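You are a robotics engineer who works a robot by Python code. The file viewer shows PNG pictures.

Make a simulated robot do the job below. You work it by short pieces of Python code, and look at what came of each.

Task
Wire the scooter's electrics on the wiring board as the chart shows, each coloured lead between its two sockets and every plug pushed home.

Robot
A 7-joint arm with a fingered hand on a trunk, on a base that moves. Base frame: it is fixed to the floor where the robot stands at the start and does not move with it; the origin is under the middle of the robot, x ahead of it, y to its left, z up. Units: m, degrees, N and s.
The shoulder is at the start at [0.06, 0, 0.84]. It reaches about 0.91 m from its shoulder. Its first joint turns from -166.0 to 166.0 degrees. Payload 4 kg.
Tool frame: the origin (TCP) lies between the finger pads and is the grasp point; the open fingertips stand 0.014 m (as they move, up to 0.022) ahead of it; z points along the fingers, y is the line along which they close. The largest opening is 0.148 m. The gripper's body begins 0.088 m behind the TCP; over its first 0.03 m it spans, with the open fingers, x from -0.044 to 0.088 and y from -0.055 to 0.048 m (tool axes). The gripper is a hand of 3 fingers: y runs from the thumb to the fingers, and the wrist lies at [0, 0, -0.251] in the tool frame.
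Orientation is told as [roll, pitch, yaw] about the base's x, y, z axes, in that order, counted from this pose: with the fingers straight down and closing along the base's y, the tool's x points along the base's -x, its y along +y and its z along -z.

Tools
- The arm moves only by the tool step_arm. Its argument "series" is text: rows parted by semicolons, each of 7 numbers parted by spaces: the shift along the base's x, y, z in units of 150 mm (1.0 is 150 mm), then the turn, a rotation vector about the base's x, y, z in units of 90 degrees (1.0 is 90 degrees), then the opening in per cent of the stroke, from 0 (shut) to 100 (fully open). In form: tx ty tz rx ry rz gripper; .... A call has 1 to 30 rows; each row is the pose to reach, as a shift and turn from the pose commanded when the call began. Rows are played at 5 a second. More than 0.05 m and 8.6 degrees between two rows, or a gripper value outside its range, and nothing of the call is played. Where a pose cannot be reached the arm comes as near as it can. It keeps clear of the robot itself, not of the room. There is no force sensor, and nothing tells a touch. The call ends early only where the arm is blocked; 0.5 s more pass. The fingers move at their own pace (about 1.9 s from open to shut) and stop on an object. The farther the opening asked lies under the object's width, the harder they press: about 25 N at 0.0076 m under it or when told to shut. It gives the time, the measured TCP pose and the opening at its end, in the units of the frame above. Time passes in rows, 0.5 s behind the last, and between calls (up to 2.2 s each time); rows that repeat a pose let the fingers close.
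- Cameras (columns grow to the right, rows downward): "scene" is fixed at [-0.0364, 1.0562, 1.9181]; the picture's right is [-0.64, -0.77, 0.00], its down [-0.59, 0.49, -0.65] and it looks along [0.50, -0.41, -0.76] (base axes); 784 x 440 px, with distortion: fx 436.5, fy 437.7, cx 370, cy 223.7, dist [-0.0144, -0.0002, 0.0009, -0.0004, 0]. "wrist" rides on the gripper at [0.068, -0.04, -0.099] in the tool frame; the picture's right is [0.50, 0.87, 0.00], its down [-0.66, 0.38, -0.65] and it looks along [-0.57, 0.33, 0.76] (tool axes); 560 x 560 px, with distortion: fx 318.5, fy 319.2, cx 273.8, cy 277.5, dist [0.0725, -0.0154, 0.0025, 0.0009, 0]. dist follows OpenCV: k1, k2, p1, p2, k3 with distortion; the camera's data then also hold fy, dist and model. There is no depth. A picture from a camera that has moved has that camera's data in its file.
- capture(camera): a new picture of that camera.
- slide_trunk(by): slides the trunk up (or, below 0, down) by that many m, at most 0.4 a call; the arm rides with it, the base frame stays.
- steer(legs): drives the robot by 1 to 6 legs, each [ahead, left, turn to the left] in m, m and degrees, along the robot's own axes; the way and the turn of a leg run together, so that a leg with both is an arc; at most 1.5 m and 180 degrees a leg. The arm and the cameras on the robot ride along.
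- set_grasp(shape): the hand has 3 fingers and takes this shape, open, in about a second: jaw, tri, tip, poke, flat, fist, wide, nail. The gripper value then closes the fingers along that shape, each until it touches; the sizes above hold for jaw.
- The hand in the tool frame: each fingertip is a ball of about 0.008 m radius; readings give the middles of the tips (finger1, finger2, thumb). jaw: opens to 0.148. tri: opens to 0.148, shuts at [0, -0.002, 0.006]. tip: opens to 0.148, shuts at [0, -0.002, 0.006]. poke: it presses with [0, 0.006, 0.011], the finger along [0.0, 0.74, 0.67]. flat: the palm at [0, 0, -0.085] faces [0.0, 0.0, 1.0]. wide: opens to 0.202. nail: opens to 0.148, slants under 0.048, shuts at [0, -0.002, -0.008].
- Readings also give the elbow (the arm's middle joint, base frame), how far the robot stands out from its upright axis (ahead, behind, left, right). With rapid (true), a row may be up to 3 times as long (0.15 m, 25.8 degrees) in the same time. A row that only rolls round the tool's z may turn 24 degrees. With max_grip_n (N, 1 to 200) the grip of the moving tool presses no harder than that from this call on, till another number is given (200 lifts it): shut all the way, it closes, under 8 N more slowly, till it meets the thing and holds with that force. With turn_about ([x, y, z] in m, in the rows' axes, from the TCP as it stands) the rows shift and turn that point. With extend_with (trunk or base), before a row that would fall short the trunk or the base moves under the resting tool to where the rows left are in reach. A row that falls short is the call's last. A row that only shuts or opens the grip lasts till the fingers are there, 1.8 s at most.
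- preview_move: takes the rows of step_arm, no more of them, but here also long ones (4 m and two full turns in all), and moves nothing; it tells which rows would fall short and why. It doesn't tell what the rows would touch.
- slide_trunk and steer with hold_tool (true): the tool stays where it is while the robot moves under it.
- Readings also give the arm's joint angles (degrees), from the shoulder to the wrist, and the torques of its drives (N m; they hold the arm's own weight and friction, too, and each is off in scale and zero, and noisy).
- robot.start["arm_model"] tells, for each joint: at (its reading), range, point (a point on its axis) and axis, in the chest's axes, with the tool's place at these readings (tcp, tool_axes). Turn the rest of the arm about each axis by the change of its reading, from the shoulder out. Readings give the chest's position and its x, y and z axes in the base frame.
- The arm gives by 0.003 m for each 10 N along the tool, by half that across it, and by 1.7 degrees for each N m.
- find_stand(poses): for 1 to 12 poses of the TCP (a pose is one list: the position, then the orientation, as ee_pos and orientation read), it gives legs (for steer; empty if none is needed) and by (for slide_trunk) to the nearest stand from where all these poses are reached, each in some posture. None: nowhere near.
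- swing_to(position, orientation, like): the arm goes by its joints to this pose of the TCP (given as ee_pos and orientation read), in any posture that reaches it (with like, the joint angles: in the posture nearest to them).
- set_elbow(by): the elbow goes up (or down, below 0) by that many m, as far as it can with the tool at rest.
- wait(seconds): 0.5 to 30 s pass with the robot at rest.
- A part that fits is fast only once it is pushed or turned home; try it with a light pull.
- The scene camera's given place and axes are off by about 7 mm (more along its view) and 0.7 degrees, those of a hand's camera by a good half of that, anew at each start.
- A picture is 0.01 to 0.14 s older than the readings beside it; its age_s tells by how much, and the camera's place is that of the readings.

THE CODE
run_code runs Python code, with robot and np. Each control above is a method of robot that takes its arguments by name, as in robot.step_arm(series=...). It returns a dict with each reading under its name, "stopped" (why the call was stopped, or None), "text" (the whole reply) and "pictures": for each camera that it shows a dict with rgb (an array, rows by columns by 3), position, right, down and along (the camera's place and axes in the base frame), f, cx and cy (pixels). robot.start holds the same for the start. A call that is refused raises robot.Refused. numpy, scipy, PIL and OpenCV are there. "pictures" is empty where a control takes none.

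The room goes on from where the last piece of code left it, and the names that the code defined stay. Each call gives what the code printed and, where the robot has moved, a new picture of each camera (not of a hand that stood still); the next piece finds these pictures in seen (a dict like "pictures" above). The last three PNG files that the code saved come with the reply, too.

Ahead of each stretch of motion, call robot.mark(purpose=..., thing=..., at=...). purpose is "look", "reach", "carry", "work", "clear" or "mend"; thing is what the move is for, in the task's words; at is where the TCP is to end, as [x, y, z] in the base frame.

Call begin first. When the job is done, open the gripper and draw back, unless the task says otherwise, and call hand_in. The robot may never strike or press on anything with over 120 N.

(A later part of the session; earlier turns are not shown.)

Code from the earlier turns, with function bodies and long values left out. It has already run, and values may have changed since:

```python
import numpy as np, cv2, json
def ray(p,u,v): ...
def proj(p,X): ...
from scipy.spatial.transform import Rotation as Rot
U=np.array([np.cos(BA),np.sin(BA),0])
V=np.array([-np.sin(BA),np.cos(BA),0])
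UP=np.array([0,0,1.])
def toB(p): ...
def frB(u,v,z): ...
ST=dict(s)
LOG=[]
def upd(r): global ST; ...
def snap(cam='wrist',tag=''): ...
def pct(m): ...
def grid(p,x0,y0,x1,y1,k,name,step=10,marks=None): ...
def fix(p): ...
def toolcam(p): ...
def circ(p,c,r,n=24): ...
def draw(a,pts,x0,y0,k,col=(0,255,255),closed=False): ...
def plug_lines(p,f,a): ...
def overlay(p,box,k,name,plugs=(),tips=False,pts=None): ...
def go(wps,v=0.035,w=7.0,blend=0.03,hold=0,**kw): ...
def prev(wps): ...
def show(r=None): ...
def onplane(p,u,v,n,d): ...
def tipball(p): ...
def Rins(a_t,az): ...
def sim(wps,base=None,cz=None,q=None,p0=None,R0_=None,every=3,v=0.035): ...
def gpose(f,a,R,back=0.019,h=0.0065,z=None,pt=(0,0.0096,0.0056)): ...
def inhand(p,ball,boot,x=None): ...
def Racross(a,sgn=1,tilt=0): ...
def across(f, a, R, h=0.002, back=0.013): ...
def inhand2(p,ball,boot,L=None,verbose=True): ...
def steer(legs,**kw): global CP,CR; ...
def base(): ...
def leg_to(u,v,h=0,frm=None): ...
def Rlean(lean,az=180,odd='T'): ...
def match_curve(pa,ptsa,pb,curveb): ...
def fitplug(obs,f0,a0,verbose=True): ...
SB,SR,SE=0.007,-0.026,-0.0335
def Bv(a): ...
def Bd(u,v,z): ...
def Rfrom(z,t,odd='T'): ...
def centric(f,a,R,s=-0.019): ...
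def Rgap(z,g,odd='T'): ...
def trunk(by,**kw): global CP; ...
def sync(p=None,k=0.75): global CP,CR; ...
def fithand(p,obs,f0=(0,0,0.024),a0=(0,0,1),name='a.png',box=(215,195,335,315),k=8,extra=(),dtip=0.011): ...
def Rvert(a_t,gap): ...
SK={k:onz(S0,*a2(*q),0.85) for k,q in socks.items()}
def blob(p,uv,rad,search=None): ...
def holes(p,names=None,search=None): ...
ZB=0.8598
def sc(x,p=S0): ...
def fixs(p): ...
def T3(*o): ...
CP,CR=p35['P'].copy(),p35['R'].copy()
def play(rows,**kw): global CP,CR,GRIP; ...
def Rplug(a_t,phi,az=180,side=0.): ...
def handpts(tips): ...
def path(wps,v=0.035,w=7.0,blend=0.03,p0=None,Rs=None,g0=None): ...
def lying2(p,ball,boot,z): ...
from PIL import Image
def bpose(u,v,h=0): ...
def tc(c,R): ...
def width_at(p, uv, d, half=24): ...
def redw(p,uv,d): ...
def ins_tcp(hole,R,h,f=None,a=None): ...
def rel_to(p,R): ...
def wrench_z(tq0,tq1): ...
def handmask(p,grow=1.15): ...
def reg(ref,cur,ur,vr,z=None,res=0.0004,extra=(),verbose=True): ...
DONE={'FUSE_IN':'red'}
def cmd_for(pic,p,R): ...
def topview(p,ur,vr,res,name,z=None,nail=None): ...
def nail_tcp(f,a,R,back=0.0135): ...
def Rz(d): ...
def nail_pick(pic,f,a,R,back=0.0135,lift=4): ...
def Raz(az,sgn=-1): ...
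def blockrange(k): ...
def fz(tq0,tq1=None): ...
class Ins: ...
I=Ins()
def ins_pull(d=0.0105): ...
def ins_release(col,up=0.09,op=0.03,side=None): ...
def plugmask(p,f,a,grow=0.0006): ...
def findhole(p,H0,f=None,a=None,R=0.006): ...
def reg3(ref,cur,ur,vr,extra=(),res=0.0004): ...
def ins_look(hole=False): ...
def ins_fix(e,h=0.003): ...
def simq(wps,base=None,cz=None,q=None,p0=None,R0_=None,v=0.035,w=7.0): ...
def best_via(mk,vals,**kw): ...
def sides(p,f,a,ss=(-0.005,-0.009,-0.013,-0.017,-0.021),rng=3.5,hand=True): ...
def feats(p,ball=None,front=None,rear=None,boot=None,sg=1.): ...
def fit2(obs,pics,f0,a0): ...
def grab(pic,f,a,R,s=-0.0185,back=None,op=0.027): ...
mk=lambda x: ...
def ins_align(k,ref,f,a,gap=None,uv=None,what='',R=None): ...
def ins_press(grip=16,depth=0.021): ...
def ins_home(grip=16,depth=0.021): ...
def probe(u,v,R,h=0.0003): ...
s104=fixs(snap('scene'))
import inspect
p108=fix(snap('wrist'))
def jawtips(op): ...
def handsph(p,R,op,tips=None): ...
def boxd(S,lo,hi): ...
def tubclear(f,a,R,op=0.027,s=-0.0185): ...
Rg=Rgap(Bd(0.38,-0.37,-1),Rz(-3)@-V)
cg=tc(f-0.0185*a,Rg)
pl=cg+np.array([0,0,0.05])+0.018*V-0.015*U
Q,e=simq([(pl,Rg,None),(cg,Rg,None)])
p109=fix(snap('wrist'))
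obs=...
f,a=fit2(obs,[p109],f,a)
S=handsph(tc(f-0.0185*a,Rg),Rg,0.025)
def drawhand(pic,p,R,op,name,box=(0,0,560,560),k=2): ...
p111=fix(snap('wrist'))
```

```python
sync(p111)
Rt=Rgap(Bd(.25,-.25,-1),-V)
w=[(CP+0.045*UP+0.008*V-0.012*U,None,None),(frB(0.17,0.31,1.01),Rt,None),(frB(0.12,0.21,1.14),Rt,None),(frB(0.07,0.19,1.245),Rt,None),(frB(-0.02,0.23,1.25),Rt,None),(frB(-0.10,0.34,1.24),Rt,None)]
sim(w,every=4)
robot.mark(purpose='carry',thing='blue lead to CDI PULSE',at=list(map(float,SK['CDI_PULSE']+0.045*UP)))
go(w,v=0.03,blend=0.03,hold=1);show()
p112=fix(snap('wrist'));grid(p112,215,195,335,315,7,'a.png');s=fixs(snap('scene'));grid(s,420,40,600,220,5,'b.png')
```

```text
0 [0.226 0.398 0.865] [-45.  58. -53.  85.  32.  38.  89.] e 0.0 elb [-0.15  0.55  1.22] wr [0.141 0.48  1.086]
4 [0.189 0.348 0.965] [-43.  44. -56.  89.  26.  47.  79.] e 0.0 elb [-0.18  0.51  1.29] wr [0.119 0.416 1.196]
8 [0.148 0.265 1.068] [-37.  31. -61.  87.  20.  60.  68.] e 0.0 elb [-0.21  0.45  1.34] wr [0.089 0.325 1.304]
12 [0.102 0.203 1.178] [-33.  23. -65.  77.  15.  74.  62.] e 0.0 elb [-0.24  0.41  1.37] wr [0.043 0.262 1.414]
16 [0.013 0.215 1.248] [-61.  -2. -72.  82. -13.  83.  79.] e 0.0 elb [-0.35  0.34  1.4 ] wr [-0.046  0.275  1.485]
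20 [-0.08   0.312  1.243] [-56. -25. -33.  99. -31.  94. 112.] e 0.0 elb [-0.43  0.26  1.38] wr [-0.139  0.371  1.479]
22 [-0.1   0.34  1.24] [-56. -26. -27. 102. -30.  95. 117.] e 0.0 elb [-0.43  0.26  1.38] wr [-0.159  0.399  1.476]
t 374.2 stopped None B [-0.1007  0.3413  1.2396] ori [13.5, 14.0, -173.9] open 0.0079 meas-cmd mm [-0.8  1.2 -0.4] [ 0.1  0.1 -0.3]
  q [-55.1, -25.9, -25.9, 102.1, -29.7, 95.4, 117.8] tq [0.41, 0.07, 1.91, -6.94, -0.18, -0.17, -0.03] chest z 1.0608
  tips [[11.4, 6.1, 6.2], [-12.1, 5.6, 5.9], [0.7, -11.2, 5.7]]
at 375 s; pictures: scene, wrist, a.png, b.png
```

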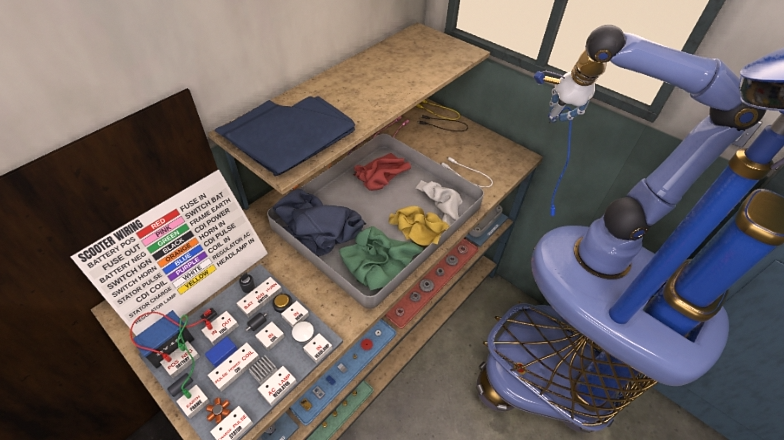

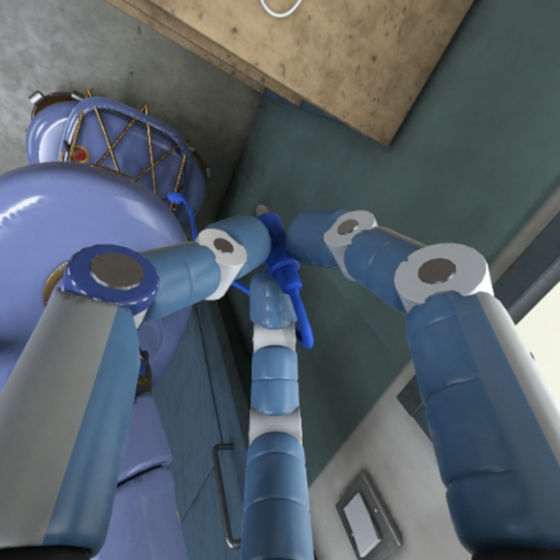

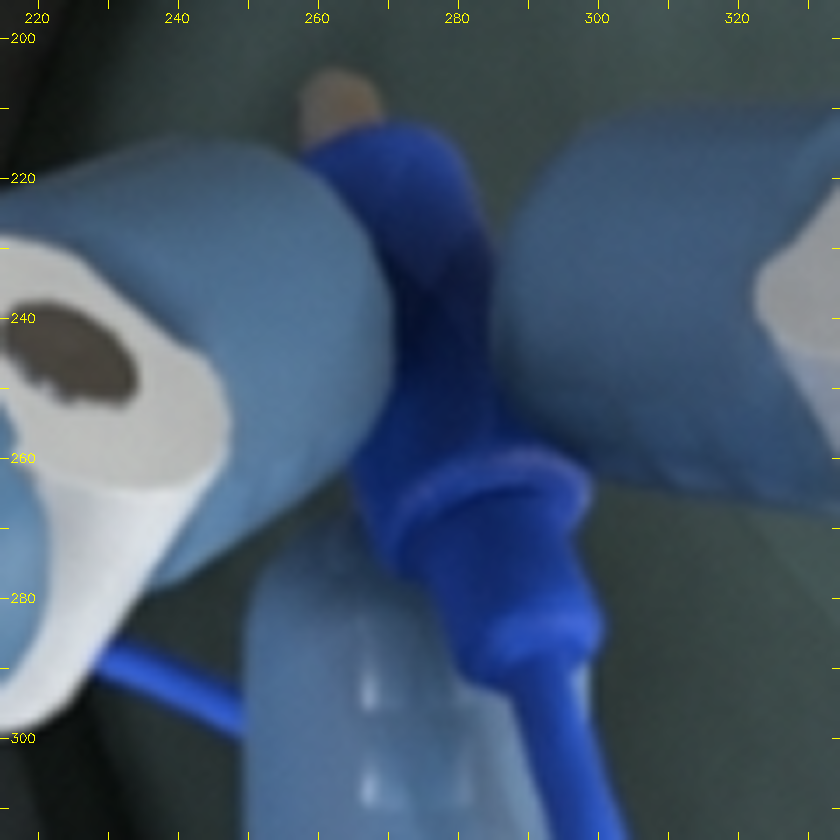

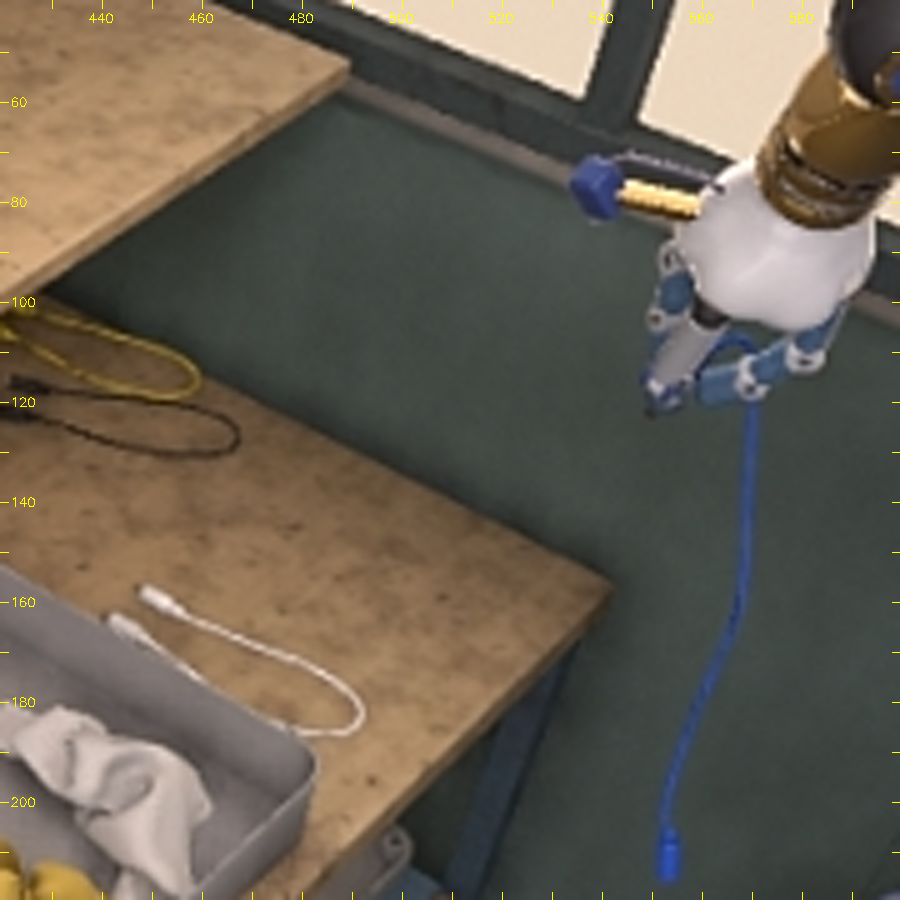

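```python
steer([leg_to(-0.44,1.228,0)]);print(base());show()
p113=fix(snap('wrist'));s113=fixs(snap('scene'))
fh,ah=fithand(p113,[(SB,263.5,210,0.7),(0.,269,221.5,1),(SR,284.5,269,0.8),(SE,290.5,287.5,0.8),('w',SR,32.5,1)],(0,-0.006,0.023),(0.05,-0.35,0.93),dtip=0.012)
```

```text
[-0.4513  1.1944  1.4   ]
t 382.9 stopped None B [-0.1145  1.1892  1.2392] ori [13.4, 13.9, -171.7] open 0.0078 meas-cmd mm [-0.5  2.7  0.6] [ 0.2  0.2 -0.3]
  q [-55.1, -25.9, -25.9, 102.1, -29.6, 95.4, 117.8] tq [0.23, -0.4, 2.12, -6.83, -0.22, -0.19, -0.02] chest z 1.0594
  tips [[11.4, 6.1, 6.2], [-11.9, 6.4, 6.7], [0.7, -11.2, 5.7]]
res [ 0.5 -0.2 -1.2 -0.1  0.2  1.6 -0.3 -1.2 -0.9 -0.5  0.3  0.3  0.4] sd mm [0.4 0.3 0.5] deg [0.9 0.5]
f [ 2.2 -5.1 25. ] a [ 0.105 -0.355  0.929] theta 21.7 tips along [-20.5 -22.6 -16. ] dist [12.  12.6 12.6]
at 383 s; pictures: scene, wrist, a.png
```

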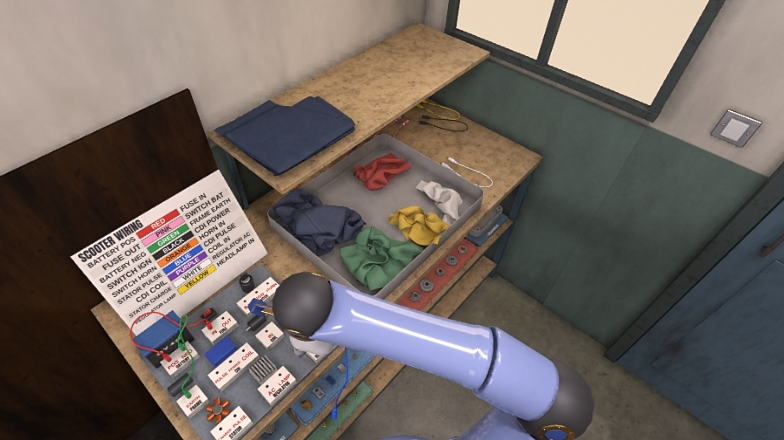

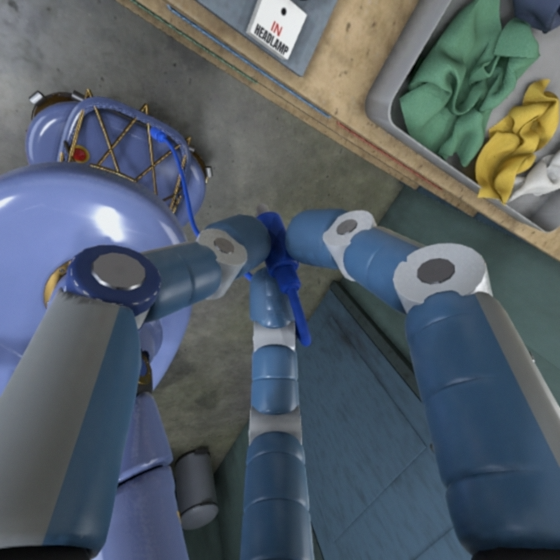

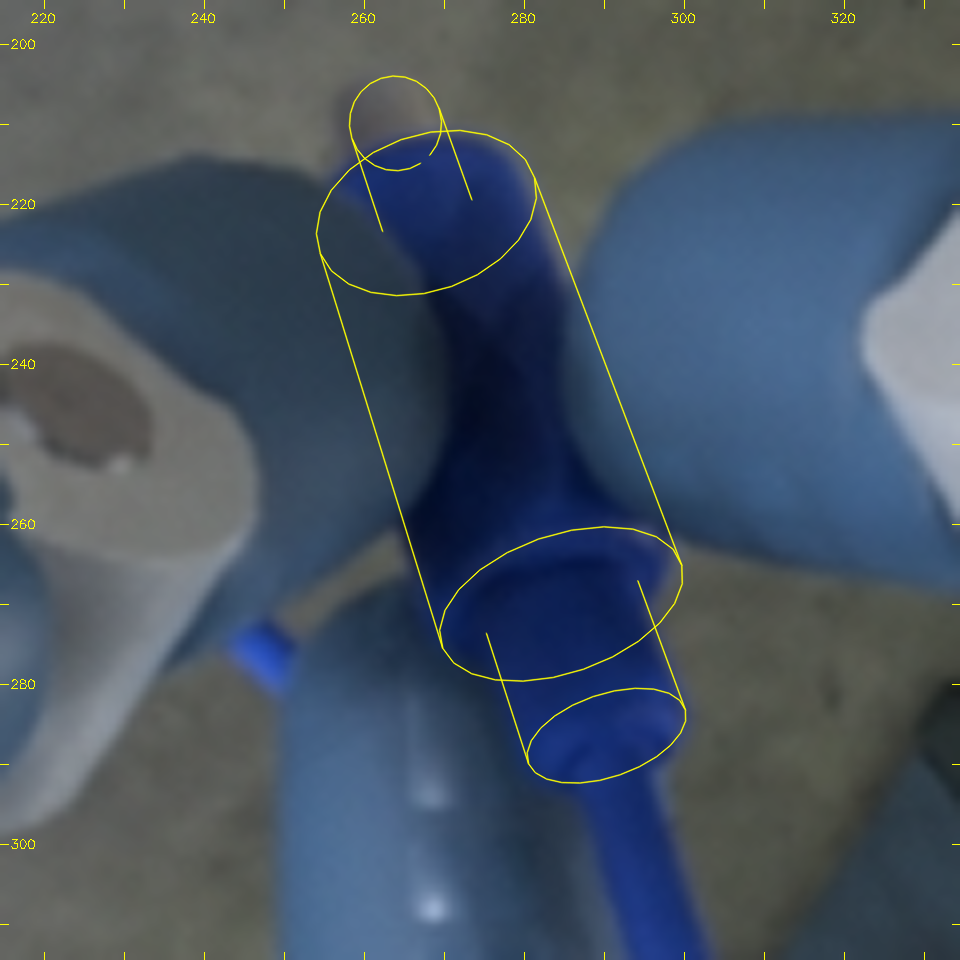

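```python
print({k:toB(SK[k]).round(4).tolist() for k in DONE})
k='CDI_PULSE';Ri=Rvert(ah,95);ph=ins_tcp(SK[k],Ri,0.022,fh,ah)
Rm=Rgap(Bd(0.3,0,-1),U)
w=[(frB(-0.10,1.27,1.17),Rm,None),(frB(-0.08,1.325,1.09),Ri,None),(frB(0.06,1.33,1.01),Ri,None),(ph+0.045*UP-0.02*U,Ri,None),(ph,Ri,None)]
sim(w,every=3)
topview(fixs(s104),(-0.02,0.38),(1.05,1.47),0.0005,'b.png',z=ZB)
```

```text
{'FUSE_IN': [0.2762, 1.2819, 0.8598], 'BAT_POS': [0.2753, 1.405, 0.8598], 'EARTH': [0.1589, 1.419, 0.8598], 'BAT_NEG': [0.2759, 1.3659, 0.8598]}
0 [-0.114  1.188  1.237] [-56. -26. -25. 103. -30.  95. 117.] e 0.0 elb [-0.44  1.09  1.38] wr [-0.176  1.244  1.473]
3 [-0.111  1.206  1.222] [-61. -29. -26. 107. -31.  92. 103.] e 0.0 elb [-0.44  1.07  1.37] wr [-0.183  1.252  1.458]
6 [-0.108  1.226  1.206] [-68. -31. -29. 110. -32.  89.  88.] e 0.0 elb [-0.43  1.05  1.37] wr [-0.185  1.258  1.443]
9 [-0.104  1.245  1.19 ] [-75. -33. -32. 112. -33.  86.  72.] e 0.0 elb [-0.41  1.04  1.36] wr [-0.183  1.263  1.428]
12 [-0.101  1.265  1.174] [-82. -34. -37. 114. -33.  84.  56.] e 0.0 elb [-0.39  1.03  1.35] wr [-0.175  1.268  1.414]
15 [-0.097  1.279  1.157] [-89. -39. -40. 117. -36.  81.  40.] e 0.0 elb [-0.37  1.01  1.34] wr [-0.172  1.26   1.395]
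18 [-0.092  1.291  1.139] [-96. -45. -44. 120. -39.  78.  24.] e 0.0 elb [-0.34  0.98  1.31] wr [-0.164  1.247  1.375]
21 [-0.088  1.304  1.121] [-103.  -52.  -48.  122.  -42.   77.    8.] e 0.0 elb [-0.3   0.96  1.29] wr [-0.146  1.237  1.356]
24 [-0.083  1.316  1.103] [-110.  -59.  -52.  121.  -45.   79.  -10.] e 0.0 elb [-0.26  0.95  1.25] wr [-0.122  1.232  1.337]
27 [-0.057  1.326  1.077] [-118.  -64.  -59.  118.  -49.   80.  -25.] e 0.0 elb [-0.22  0.95  1.22] wr [-0.078  1.235  1.31 ]
30 [0.032 1.329 1.026] [-127.  -68.  -73.  107.  -58.   77.  -33.] e 0.0 elb [-0.17  0.98  1.2 ] wr [0.012 1.238 1.259]
33 [0.12  1.333 0.972] [-137.  -73.  -83.   91.  -64.   76.  -43.] e 0.0 elb [-0.13  1.01  1.16] wr [0.1   1.242 1.204]
36 [0.158 1.333 0.917] [-142.  -78.  -89.   84.  -68.   74.  -47.] e 0.0 elb [-0.11  1.03  1.13] wr [0.137 1.243 1.149]
at 383 s; pictures: b.png
```

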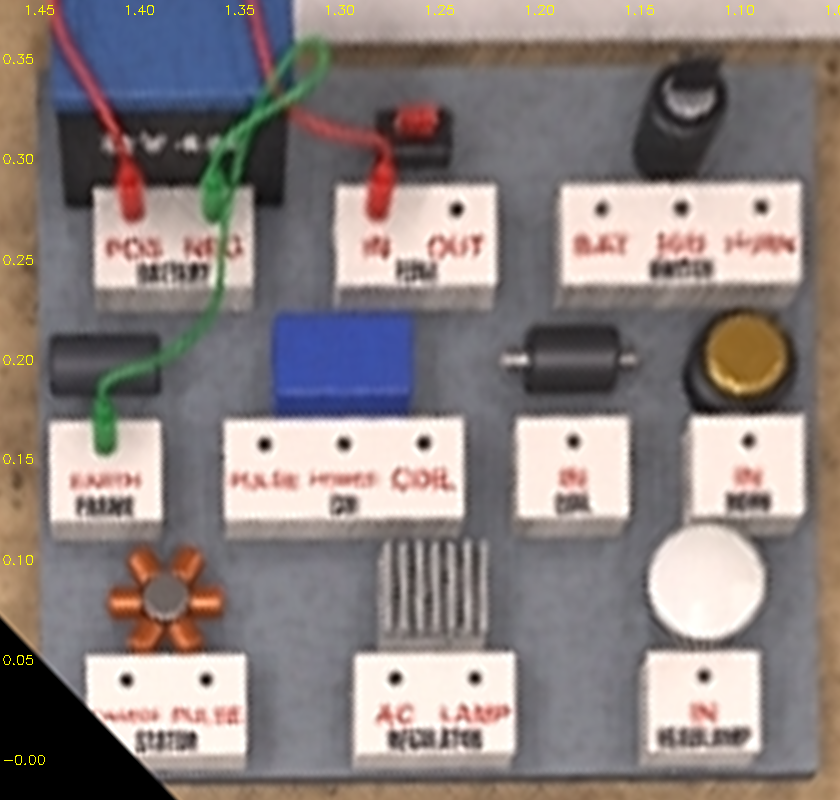

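```python
def Rturn(R0,R1,t,ccw=None):
    """lean and roll interpolated apart; ccw chooses the way round (seen from above)"""
    def dec(R):
        z=R[:,2];ax=np.cross(-UP,z);L=Rot.from_rotvec(ax/max(np.linalg.norm(ax),1e-9)*np.arccos(np.clip(-z[2],-1,1)));T=-(L.inv().as_matrix()@R)[:,1]
        return L.as_rotvec(),np.degrees(np.arctan2(T@V,T@U))
    l0,t0=dec(R0);l1,t1=dec(R1);d=(t1-t0+180)%360-180
    if ccw is True and d<0: d+=360
    if ccw is False and d>0: d-=360
    tl,tr=(t,t) if np.isscalar(t) else t
    return Rot.from_rotvec(l0+(l1-l0)*tl).as_matrix()@Rfrom(-UP,Rz(t0+d*tr)@U)
res=[]
for v1 in (1.19,1.26,1.33):
 for r1 in (0,0.15,0.4):
  for r2 in (0.2,0.5,0.8):
   for u2,z2 in ((0.05,1.06),(0.10,1.02)):
    w=[(frB(-0.05,v1,1.12),Rturn(CR,Ri,(0.3,r1),True),None),(frB(u2,1.32,z2),Rturn(CR,Ri,(0.6,max(r1,r2)),True),None),(frB(0.125,1.33,0.99),Rturn(CR,Ri,(1,1),True),None),(ph,Ri,None)]
    Q,e=simq(w);res.append((round(np.abs(np.diff(Q,axis=0)).sum()),v1,r1,r2,u2,Q[-1].round(0).tolist(),round(e,3)))
for r in sorted(res)[:6]+sorted(res,key=lambda r:-r[5][0])[:5]: print(r)
print([ (j['at'],j['range']) for j in robot.start['arm_model']['joints']] if 'joints' in robot.start['arm_model'] else robot.start['arm_model'])
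for l in LOG[::-1][:400:12]: print(l.get('time_s'),l.get('joint angles'))
```

```text
(474, 1.19, 0.4, 0.8, 0.05, [-142.0, -73.0, -95.0, 84.0, -61.0, 69.0, -50.0], np.float64(0.0))
(490, 1.19, 0.4, 0.8, 0.1, [-142.0, -72.0, -96.0, 84.0, -60.0, 68.0, -50.0], np.float64(0.0))
(503, 1.19, 0.15, 0.8, 0.05, [-142.0, -70.0, -98.0, 84.0, -57.0, 66.0, -52.0], np.float64(0.0))
(506, 1.26, 0.4, 0.8, 0.05, [-143.0, -66.0, -103.0, 84.0, -51.0, 63.0, -54.0], np.float64(0.0))
(517, 1.19, 0.4, 0.5, 0.05, [-142.0, -71.0, -97.0, 84.0, -59.0, 67.0, -51.0], np.float64(0.0))
(530, 1.19, 0, 0.8, 0.05, [-143.0, -67.0, -102.0, 84.0, -53.0, 63.0, -54.0], np.float64(0.0))
(574, 1.33, 0, 0.2, 0.1, [-5.0, 39.0, -2.0, 84.0, 28.0, 53.0, -105.0], np.float64(0.0))
(595, 1.26, 0, 0.2, 0.1, [-9.0, 39.0, -8.0, 84.0, 32.0, 54.0, -108.0], np.float64(0.0))
(557, 1.33, 0, 0.5, 0.1, [-9.0, 39.0, -8.0, 84.0, 32.0, 54.0, -108.0], np.float64(0.0))
(585, 1.33, 0.15, 0.2, 0.1, [-9.0, 39.0, -8.0, 84.0, 32.0, 54.0, -108.0], np.float64(0.0))
(561, 1.33, 0, 0.2, 0.05, [-11.0, 40.0, -10.0, 84.0, 34.0, 55.0, -109.0], np.float64(0.0))
{'at': [-3.93, -15.6, -32.45, 92.31, -8.44, 100.83, -119.15], 'range': [[-164.0, 164.0], [-84.0, 118.0], [-147.0, 147.0], [2.0, 147.0], [-164.0, 164.0], [-115.0, 115.0], [-172.0, 172.0]], 'point': [[0.06, 0.0, -0.1617], [0.06, 0.0, 0.0002], [0.0329, -0.0019, 0.0975], [0.0007, -0.0238, 0.3327], [0.0809, -0.0746, 0.3876], [0.2696, -0.1799, 0.4289], [0.2696, -0.1799, 0.3589]], 'axis': [[0.0, 0.0, -1.0], [-0.0686, 0.9976, 0.0], [-0.2682, -0.0185, 0.9632], [0.4577, 0.8773, 0.1443], [0.8578, -0.4784, 0.1879], [0.4871, 0.8733, 0.0001], [0.0, 0.0001, -1.0]], 'slides': [False, False, False, False, False, False, False], 'tcp': [0.2696, -0.1798, 0.1782], 'tool_axes': [[-1.0, 0.0, 0.0], [0.0, 1.0, 0.0001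], [0.0, 0.0001, -1.0]]}
None None
365.2 [-50.9, 54.4, -56.7, 87.4, 29.5, 41.4, 91.2]
351.1 [-1.2, 61.3, -33.0, 65.5, 33.1, 61.9, 35.0]
None None
None None
316.8 [-44.0, 5.5, -25.8, 132.4, -1.4, 18.1, 20.9]
304.4 [-25.1, 44.5, 10.2, 64.1, -22.8, 80.9, 117.5]
None None
277.1 [-12.8, 52.4, -17.0, 69.8, 9.7, 60.0, 89.3]
261.7 [29.7, 36.6, 0.4, 99.4, -0.3, 44.0, -41.8]
246.0 [-17.8, 37.5, -1.8, 80.0, -10.3, 34.1, 23.7]
None None
229.5 [-23.6, 33.1, -13.4, 144.1, -10.6, -23.0, 25.6]
None None
None None
193.2 [67.1, 45.6, 36.7, 126.5, 38.9, -2.4, -80.2]
None None
None None
None None
None None
135.7 [-3.0, 24.0, -16.4, 88.3, 7.2, 68.4, -35.2]
115.2 [-6.5, 1.8, 3.7, 75.9, 3.2, 102.7, -119.3]
None None
None None
None None
46.1 [-1.1, 21.8, -25.7, 60.2, 9.6, 99.9, -111.2]
None None
17.9 [-2.6, -12.3, -25.3, 60.1, 12.4, 87.9, -19.8]
None None
at 383 s; pictures: none, as the robot has not moved
```

```python
print(T3((p113,160,137),(s113,335,415)))
Ri=Rvert(ah,-62);ph=ins_tcp(SK[k],Ri,0.022,fh,ah)
w=[(frB(-0.075,1.33,1.12),Rturn(CR,Ri,(0.5,0.3)),None),(frB(0.03,1.335,1.04),Rturn(CR,Ri,(0.9,0.8)),None),(ph+0.05*UP-0.035*U+0.005*V,Ri,None),(ph,Ri,None)]
sim(w,every=2)
def plugclear(p,R,op=0.012,tips=None,skip=()):
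    S=handsph(p,R,op,tips);o={}
    for kk in DONE:
        if kk in skip: continue
        C=np.array([toB(SK[kk]+h*UP) for h in np.linspace(0.006,0.05,8)]);o[kk]=round(1e3*((np.linalg.norm(S[:,None,:3]-C[None],axis=2)-S[:,3:4]).min()-0.006))
    o['top']=round(1e3*(S[:,2]-S[:,3]-ZB).min());return o
print(plugclear(ins_tcp(SK[k],Ri,-0.012,fh,ah),Ri,0.03))
```

```text
(array([-0.1422,  1.2104,  0.9098]), 1.7)
0 [-0.112  1.194  1.232] [-55. -25. -25. 103. -29.  95. 119.] e 0.0 elb [-0.44  1.09  1.38] wr [-0.172  1.252  1.469]
2 [-0.1    1.237  1.197] [-57. -20. -25. 106. -27.  90. 122.] e 0.0 elb [-0.42  1.12  1.39] wr [-0.154  1.3    1.434]
4 [-0.087  1.287  1.155] [-60. -11. -25. 107. -24.  84. 123.] e 0.0 elb [-0.39  1.16  1.4 ] wr [-0.132  1.356  1.392]
6 [-0.064  1.327  1.114] [-60.  -1. -26. 105. -20.  79. 120.] e 0.0 elb [-0.36  1.21  1.4 ] wr [-0.102  1.403  1.35 ]
8 [-0.014  1.333  1.073] [-56.  12. -29. 100. -15.  74. 107.] e 0.0 elb [-0.32  1.27  1.38] wr [-0.042  1.415  1.308]
10 [0.039 1.336 1.032] [-49.  24. -29.  92. -10.  72.  96.] e 0.0 elb [-0.27  1.31  1.36] wr [0.018 1.424 1.266]
12 [0.091 1.343 0.991] [-43.  35. -27.  82.  -7.  70.  89.] e 0.0 elb [-0.22  1.34  1.32] wr [0.073 1.433 1.224]
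14 [0.137 1.344 0.944] [-38.  45. -25.  72.  -4.  70.  85.] e 0.0 elb [-0.18  1.35  1.27] wr [0.121 1.436 1.177]
16 [0.157 1.342 0.917] [-36.  50. -24.  68.  -3.  69.  85.] e 0.0 elb [-0.16  1.35  1.25] wr [0.14  1.433 1.149]
{'FUSE_IN': 82, 'BAT_POS': 67, 'EARTH': 13, 'BAT_NEG': 52, 'top': 0}
at 383 s; pictures: none, as the robot has not moved
```

```python
go(w,v=0.028,blend=0.03,hold=2);show()
p114=fix(snap('wrist'));s114=fixs(snap('scene'));overlay(toolcam(p114),(215,185,335,315),7,'a.png',plugs=[(fh,ah)]);grid(s114,130,280,330,440,5,'b.png')
```

```text
t 389.9 stopped None B [0.1556 1.3448 0.918 ] ori [20.6, -6.3, -148.4] open 0.0078 meas-cmd mm [-1.4  3.2  1.4] [ 0.1  0.4 -0.5]
  q [-34.9, 50.5, -23.2, 66.7, -3.6, 69.8, 85.4] tq [0.3, -13.71, -3.39, -6.32, -0.27, -0.03, -0.02] chest z 1.0591
  tips [[11.4, 6.1, 6.2], [-11.9, 6.4, 6.7], [0.7, -11.2, 5.7]]
at 390 s; pictures: scene, wrist, a.png, b.png
```

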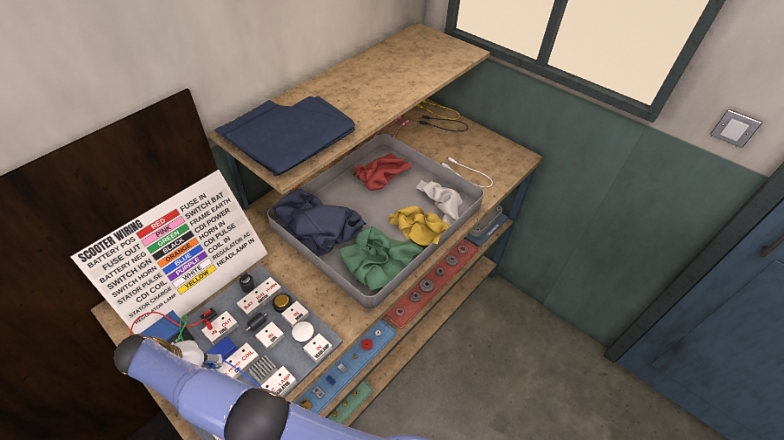

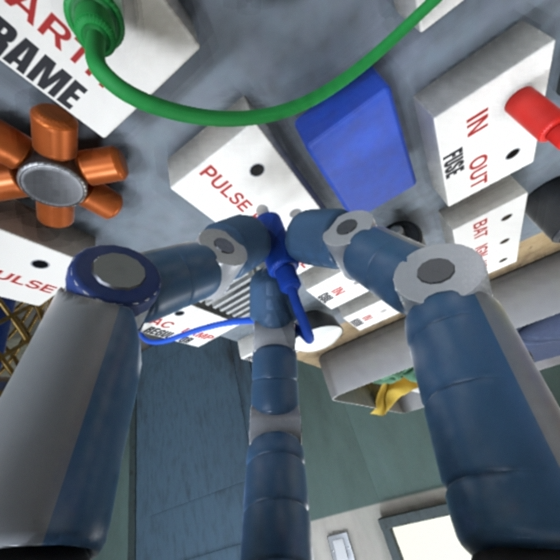

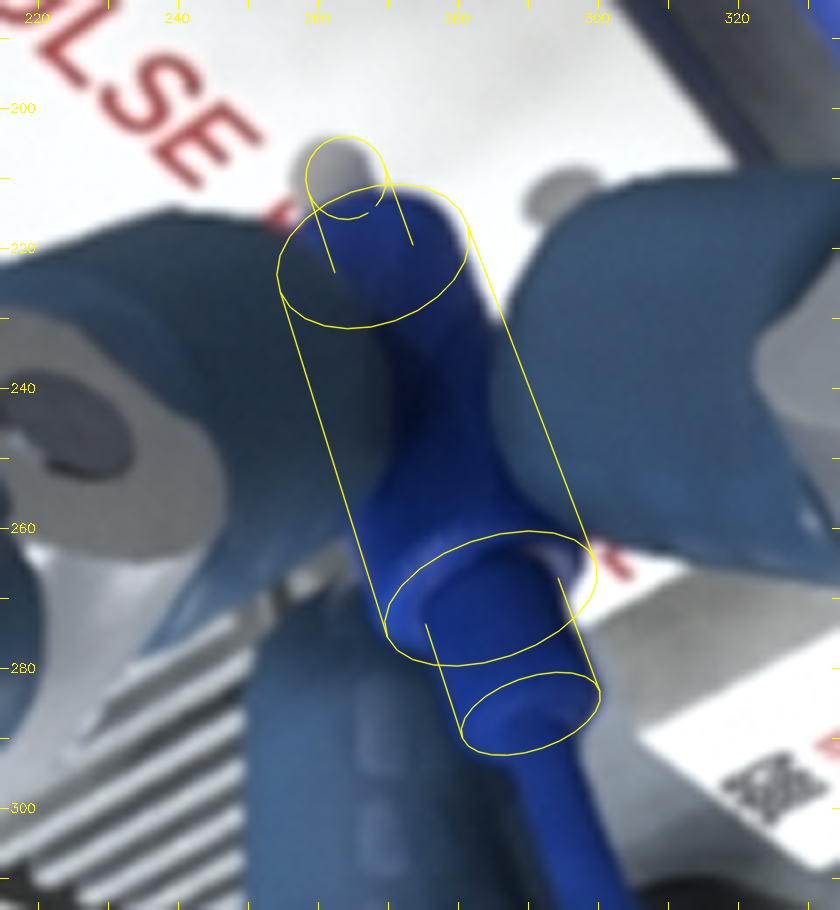

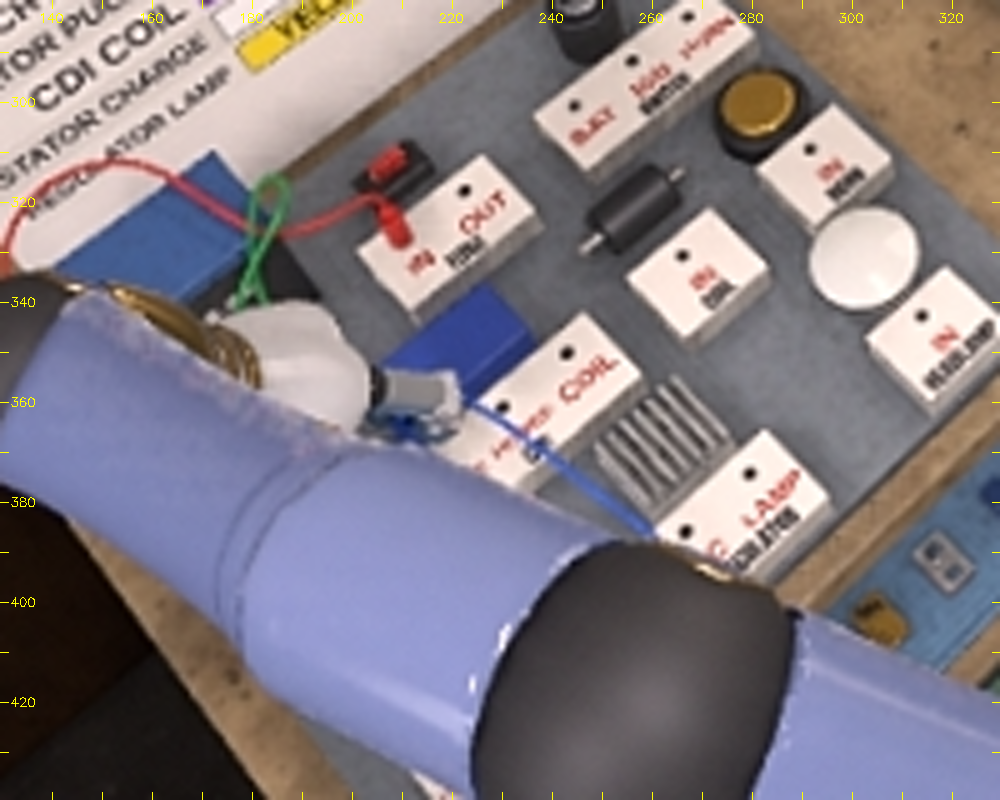

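```python
fh,ah=fithand(p114,[(SB,262,209.8,0.6),(0.,266.5,221.5,1),(SR,282.5,269.5,0.8),(SE,289,287,0.8),('w',SR,32.5,1)],fh,ah,dtip=0.012)
print('cam',toB(p114['position']))
def colmask(p,col):
    h=cv2.cvtColor(p['rgb'],cv2.COLOR_RGB2HSV);H,S_,V_=h[...,0].astype(int),h[...,1],h[...,2]
    rng={'green':(50,85),'blue':(105,125),'red':(170,188),'yellow':(20,35),'orange':(5,18),'pink':(155,175),'purple':(125,150)}[col]
    return (((H-rng[0])%180)<=rng[1]-rng[0])&(S_>80)&(V_>40)
sq=fixs(s104);mg=colmask(sq,'green');mg[:,200:]=0;dt=cv2.distanceTransform((~mg).astype(np.uint8),cv2.DIST_L2,5)
for uv in [(97,60),(120,88),(170,110),(230,118),(290,108),(340,83),(390,42),(425,8)]:
    o,d=ray(p114,*uv);ts=np.linspace(0.02,0.14,240);X=o+ts[:,None]*d/np.linalg.norm(d);q=proj(sq,X);e=cv2.remap(dt,q[:,0].astype(np.float32)[None],q[:,1].astype(np.float32)[None],cv2.INTER_LINEAR)[0]
    ii=np.where(e<e.min()+0.3)[0];print(uv,toB(X[ii[0]]).round(3),toB(X[ii[-1]]).round(3),e.min().round(1))
```

```text
res [ 0.2 -0.  -0.4 -0.2  0.7  0.9 -0.4 -0.7 -0.9  0.2  0.1 -0.4  0.3] sd mm [0.3 0.2 0.5] deg [0.8 0.5]
f [ 1.9 -5.8 25.1] a [ 0.104 -0.36   0.927] theta 22.0 tips along [-20.8 -22.9 -16.2] dist [12.5 12.4 12.1]
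cam [0.1915 1.4364 0.9843]
(97, 60) [0.162 1.419 0.907] [0.152 1.412 0.88 ] 0.0
(120, 88) [0.163 1.414 0.911] [0.16  1.412 0.904] 0.0
(170, 110) [0.166 1.405 0.909] [0.165 1.403 0.906] 0.0
(230, 118) [0.175 1.393 0.906] [0.174 1.391 0.902] 0.0
(290, 108) [0.188 1.379 0.897] [0.188 1.377 0.894] 0.0
(340, 83) [0.204 1.368 0.886] [0.204 1.367 0.885] 0.0
(390, 42) [0.223 1.363 0.877] [0.224 1.36  0.874] 0.8
(425, 8) [0.235 1.363 0.876] [0.236 1.362 0.874] 3.2
at 390 s; pictures: a.png
```

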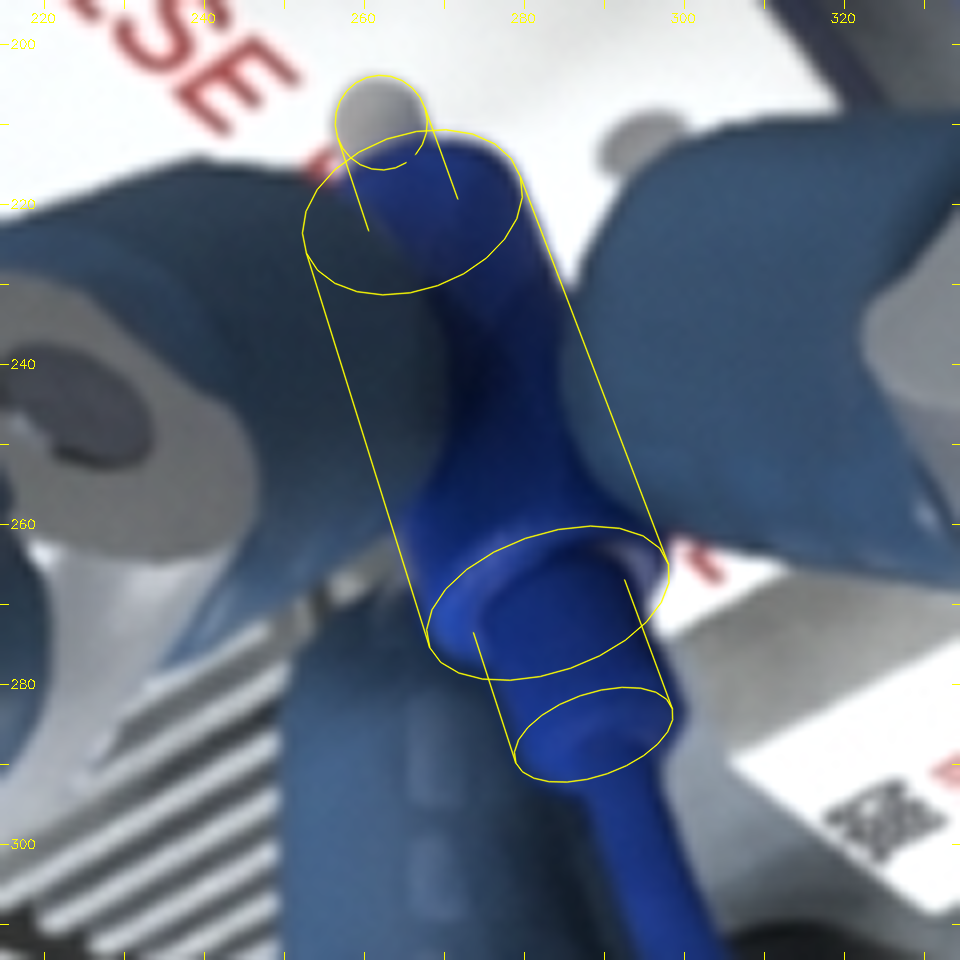

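```python
ins_align('CDI_PULSE',p114,fh,ah,gap=-62,what='blue plug into CDI PULSE')
```

```text
hole corr 0.99
hole [0.1599 1.3399 0.8598] was [0.158  1.3376 0.8598]
  hole seen [-0.1  0.1  0. ] corr 0.96
tip-hole mm [ 1.6 -1.1  4.3] axis [ 0.006 -0.002 -1.   ]
t 391.0 stopped None B [0.1597 1.3424 0.8991] ori [21.4, -5.7, -147.5] open 0.0078 meas-cmd mm [-0.1  1.9  1. ] [ 0.1  0.1 -0.1]
  q [-35.1, 51.8, -23.3, 68.1, -4.0, 66.2, 85.6] tq [0.53, -13.84, -3.04, -6.01, -0.27, -0.06, 0.01] chest z 1.0591
  tips [[11.4, 6.1, 6.2], [-11.9, 6.4, 6.7], [0.7, -11.2, 5.7]]
at 391 s; pictures: scene, wrist, a.png
```

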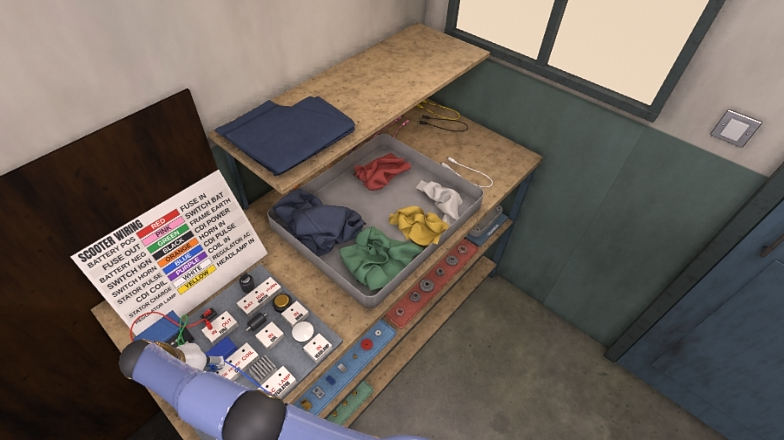

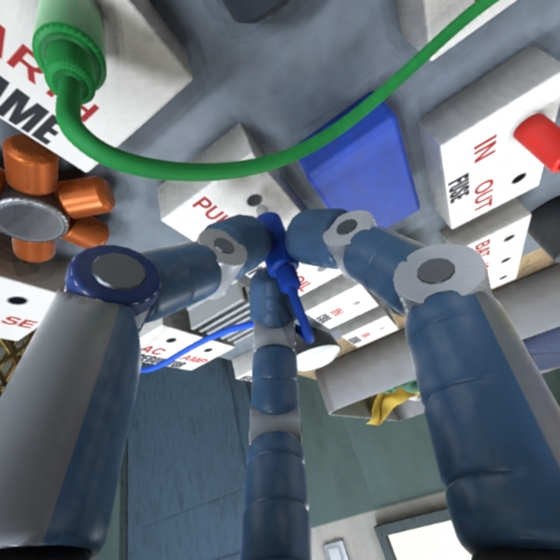

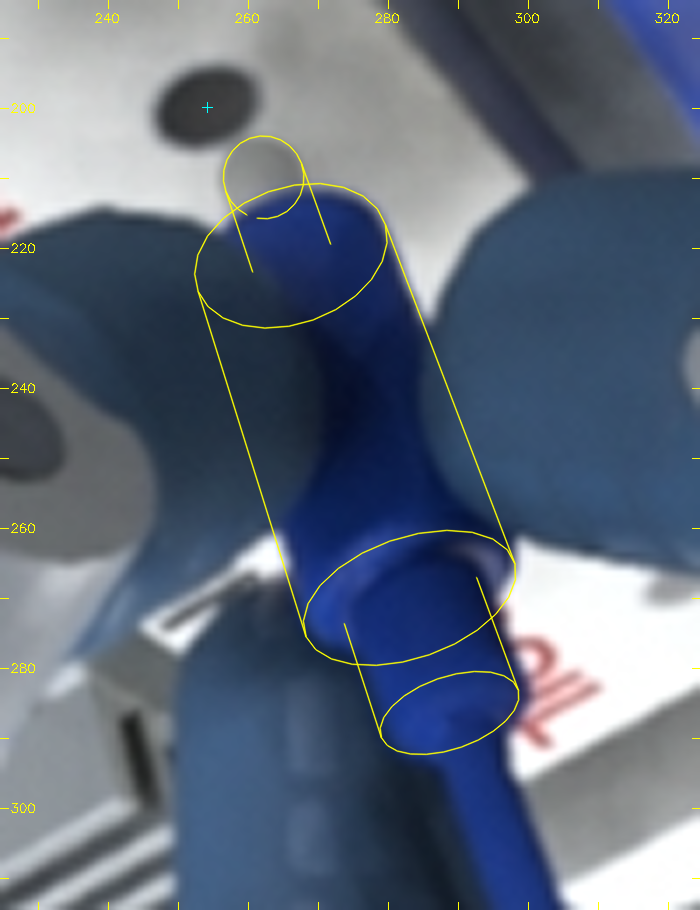

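```python
def cordmask(p):
    h=cv2.cvtColor(p['rgb'],cv2.COLOR_RGB2HSV);H=h[...,0].astype(int)
    return cv2.dilate(((h[...,1]>110)&(H>8)&(H<168)&(h[...,2]>35)).astype(np.uint8),np.ones((5,5),np.uint8))
exec(inspect.getsource(reg3).replace("m=handmask(p)","m=handmask(p)|cordmask(p)"))
ins_press()
```

```text
reg [-0.4 -0.4  0.3] score 0.89 TCP [0.1591 1.3433 0.8912]
tip-hole mm [ 0.3 -0.3 -3.7] axis [ 0.005 -0.002 -1.   ]
half in, F 1.5 shift [ 0.2 -0.1  0. ]
t 394.2 stopped None B [0.1575 1.3446 0.8805] ori [21.5, -5.4, -147.6] open 0.0081 meas-cmd mm [-0.7  1.9  7.6] [ 0.2 -0.2 -0.2]
  q [-35.4, 53.2, -23.1, 69.1, -3.9, 63.9, 86.7] tq [1.11, -7.16, -0.27, -1.93, 0.61, -0.75, -0.05] chest z 1.0599
  tips [[11.1, 6.9, 4.7], [-11.0, 7.7, 5.7], [0.1, -6.4, 4.9]]
  reg [-0.1 -0.3  0.2] score 0.89 TCP [0.1584 1.3439 0.8808]
tip-hole mm [ -0.1   0.4 -14. ] axis [ 0.011 -0.001 -1.   ]
pressed, F 13.4
at 394 s; pictures: scene, wrist, b.png, a.png
```

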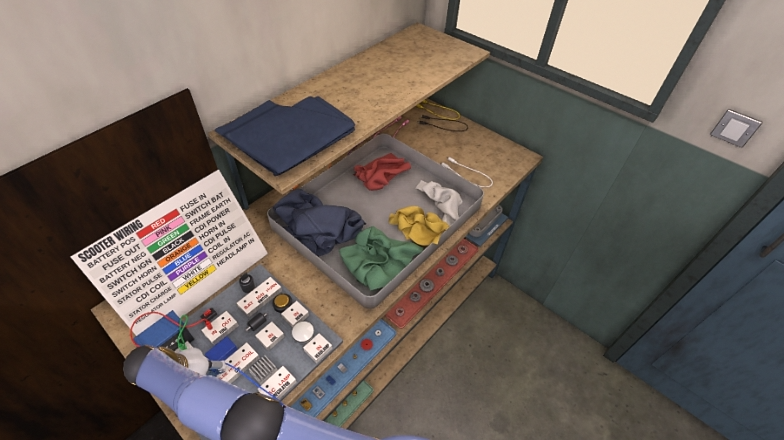

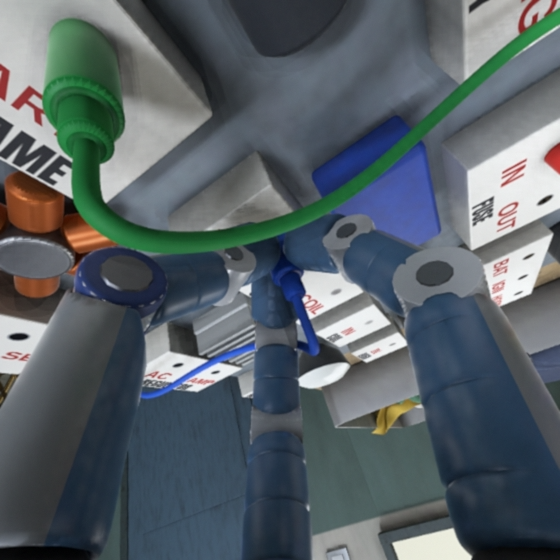

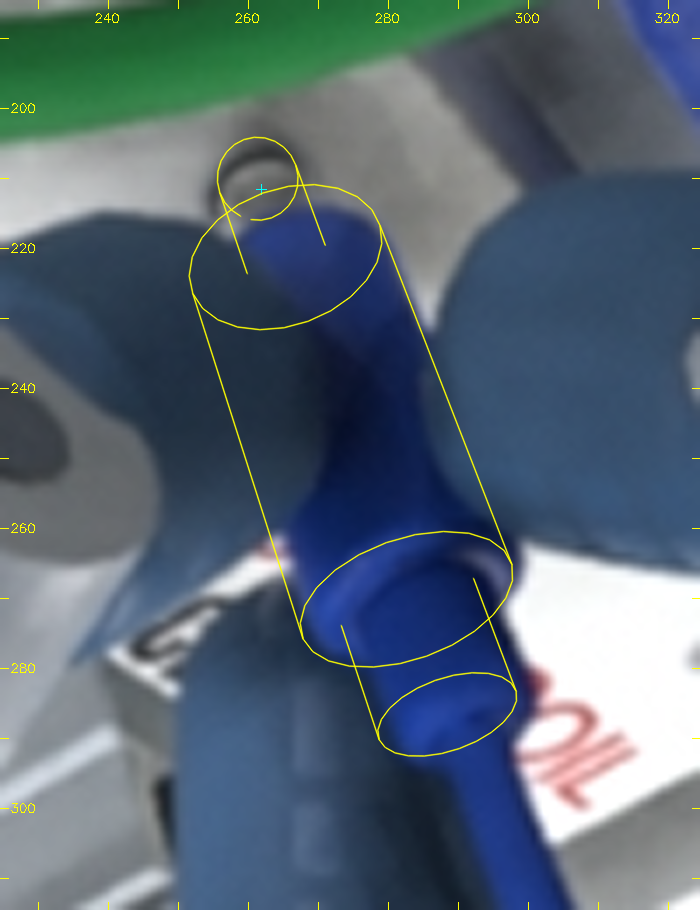

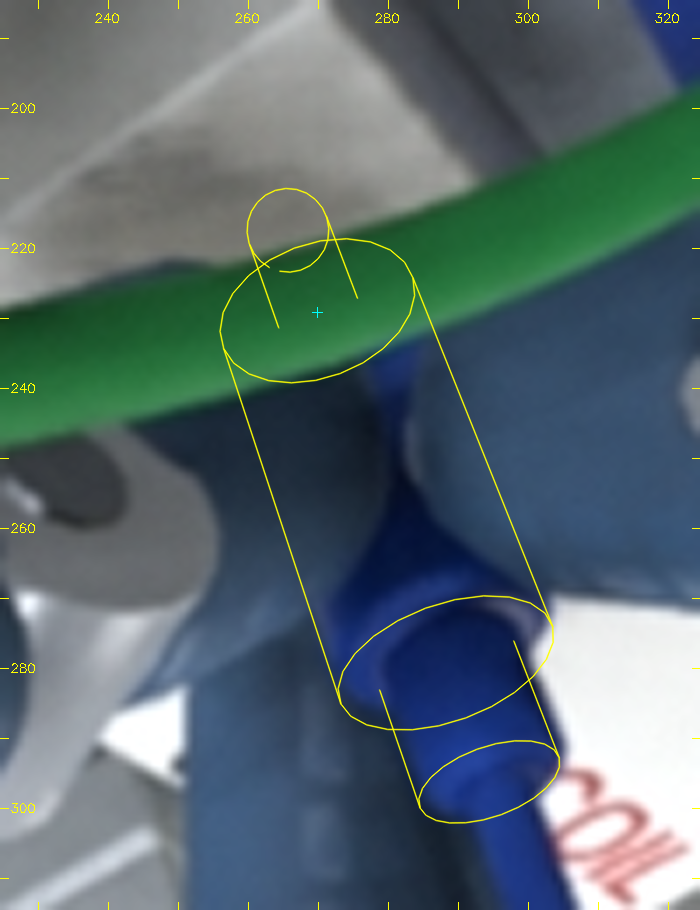

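```python
ins_pull()
```

```text
t 395.1 stopped None B [0.1574 1.3433 0.8821] ori [21.3, -5.6, -147.4] open 0.0077 meas-cmd mm [-1.   1.7 -1.3] [ 0.2  0.  -0. ]
  q [-35.3, 52.7, -23.1, 69.3, -3.8, 64.2, 86.2] tq [1.67, -14.66, -5.3, -6.39, -0.75, 0.3, -0.03] chest z 1.0611
  tips [[10.0, 6.5, 4.4], [-11.0, 6.0, 5.8], [0.5, -8.3, 4.9]]
  reg [-0.1 -0.6  0.3] score 0.91 TCP [0.1585 1.3429 0.8825]
tip-hole mm [ -0.2  -0.6 -12.4] axis [ 0.006  0.001 -1.   ]
pull, F -2.5
at 395 s; pictures: scene, wrist, c.png
```

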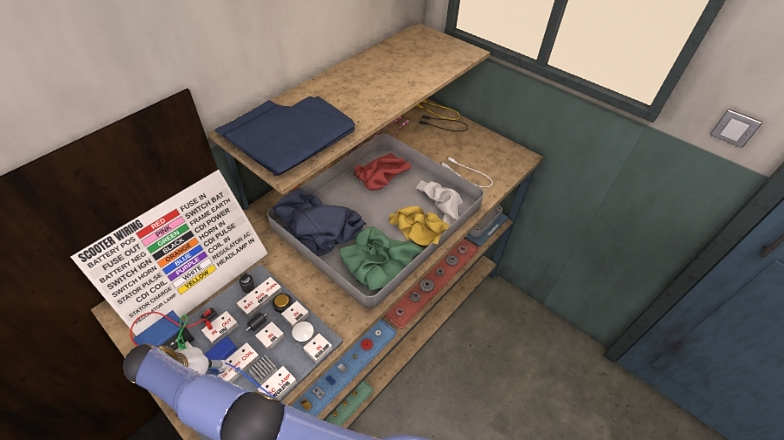

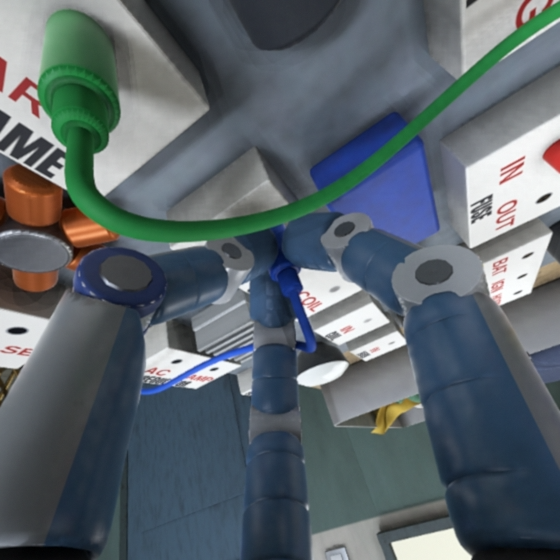

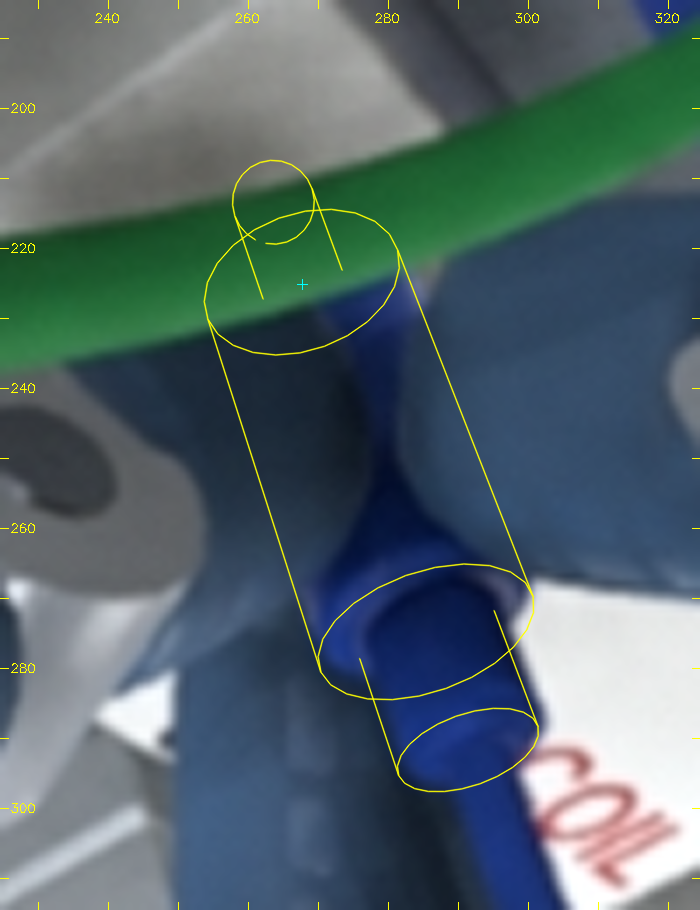

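```python
ins_release('blue',up=0.085)
p115=fix(snap('wrist'));overlay(p115,(200,100,340,240),6,'a.png',plugs=[(I.H,-UP)])
print(ST['trunk travel left (down, up)'],ST['stands out'])
s115=fixs(snap('scene'));grid(s115,200,320,360,440,6,'b.png')
```

```text
t 397.4 stopped None B [0.1516 1.3759 0.9629] ori [21.4, -5.6, -147.4] open 0.0297 meas-cmd mm [-0.1  2.9  2.1] [ 0.1 -0.  -0. ]
  q [-37.4, 49.0, -23.5, 61.2, -4.3, 76.5, 86.3] tq [0.76, -13.07, -2.83, -6.74, -0.18, 0.18, -0.02] chest z 1.0613
  tips [[20.8, 11.7, 5.8], [-21.1, 12.0, 6.6], [-0.1, -23.2, 5.3]]
[-0.496, 0.094] [0.671, 0.318, 0.32, 0.288]
at 397 s; pictures: scene, wrist, a.png, b.png
```

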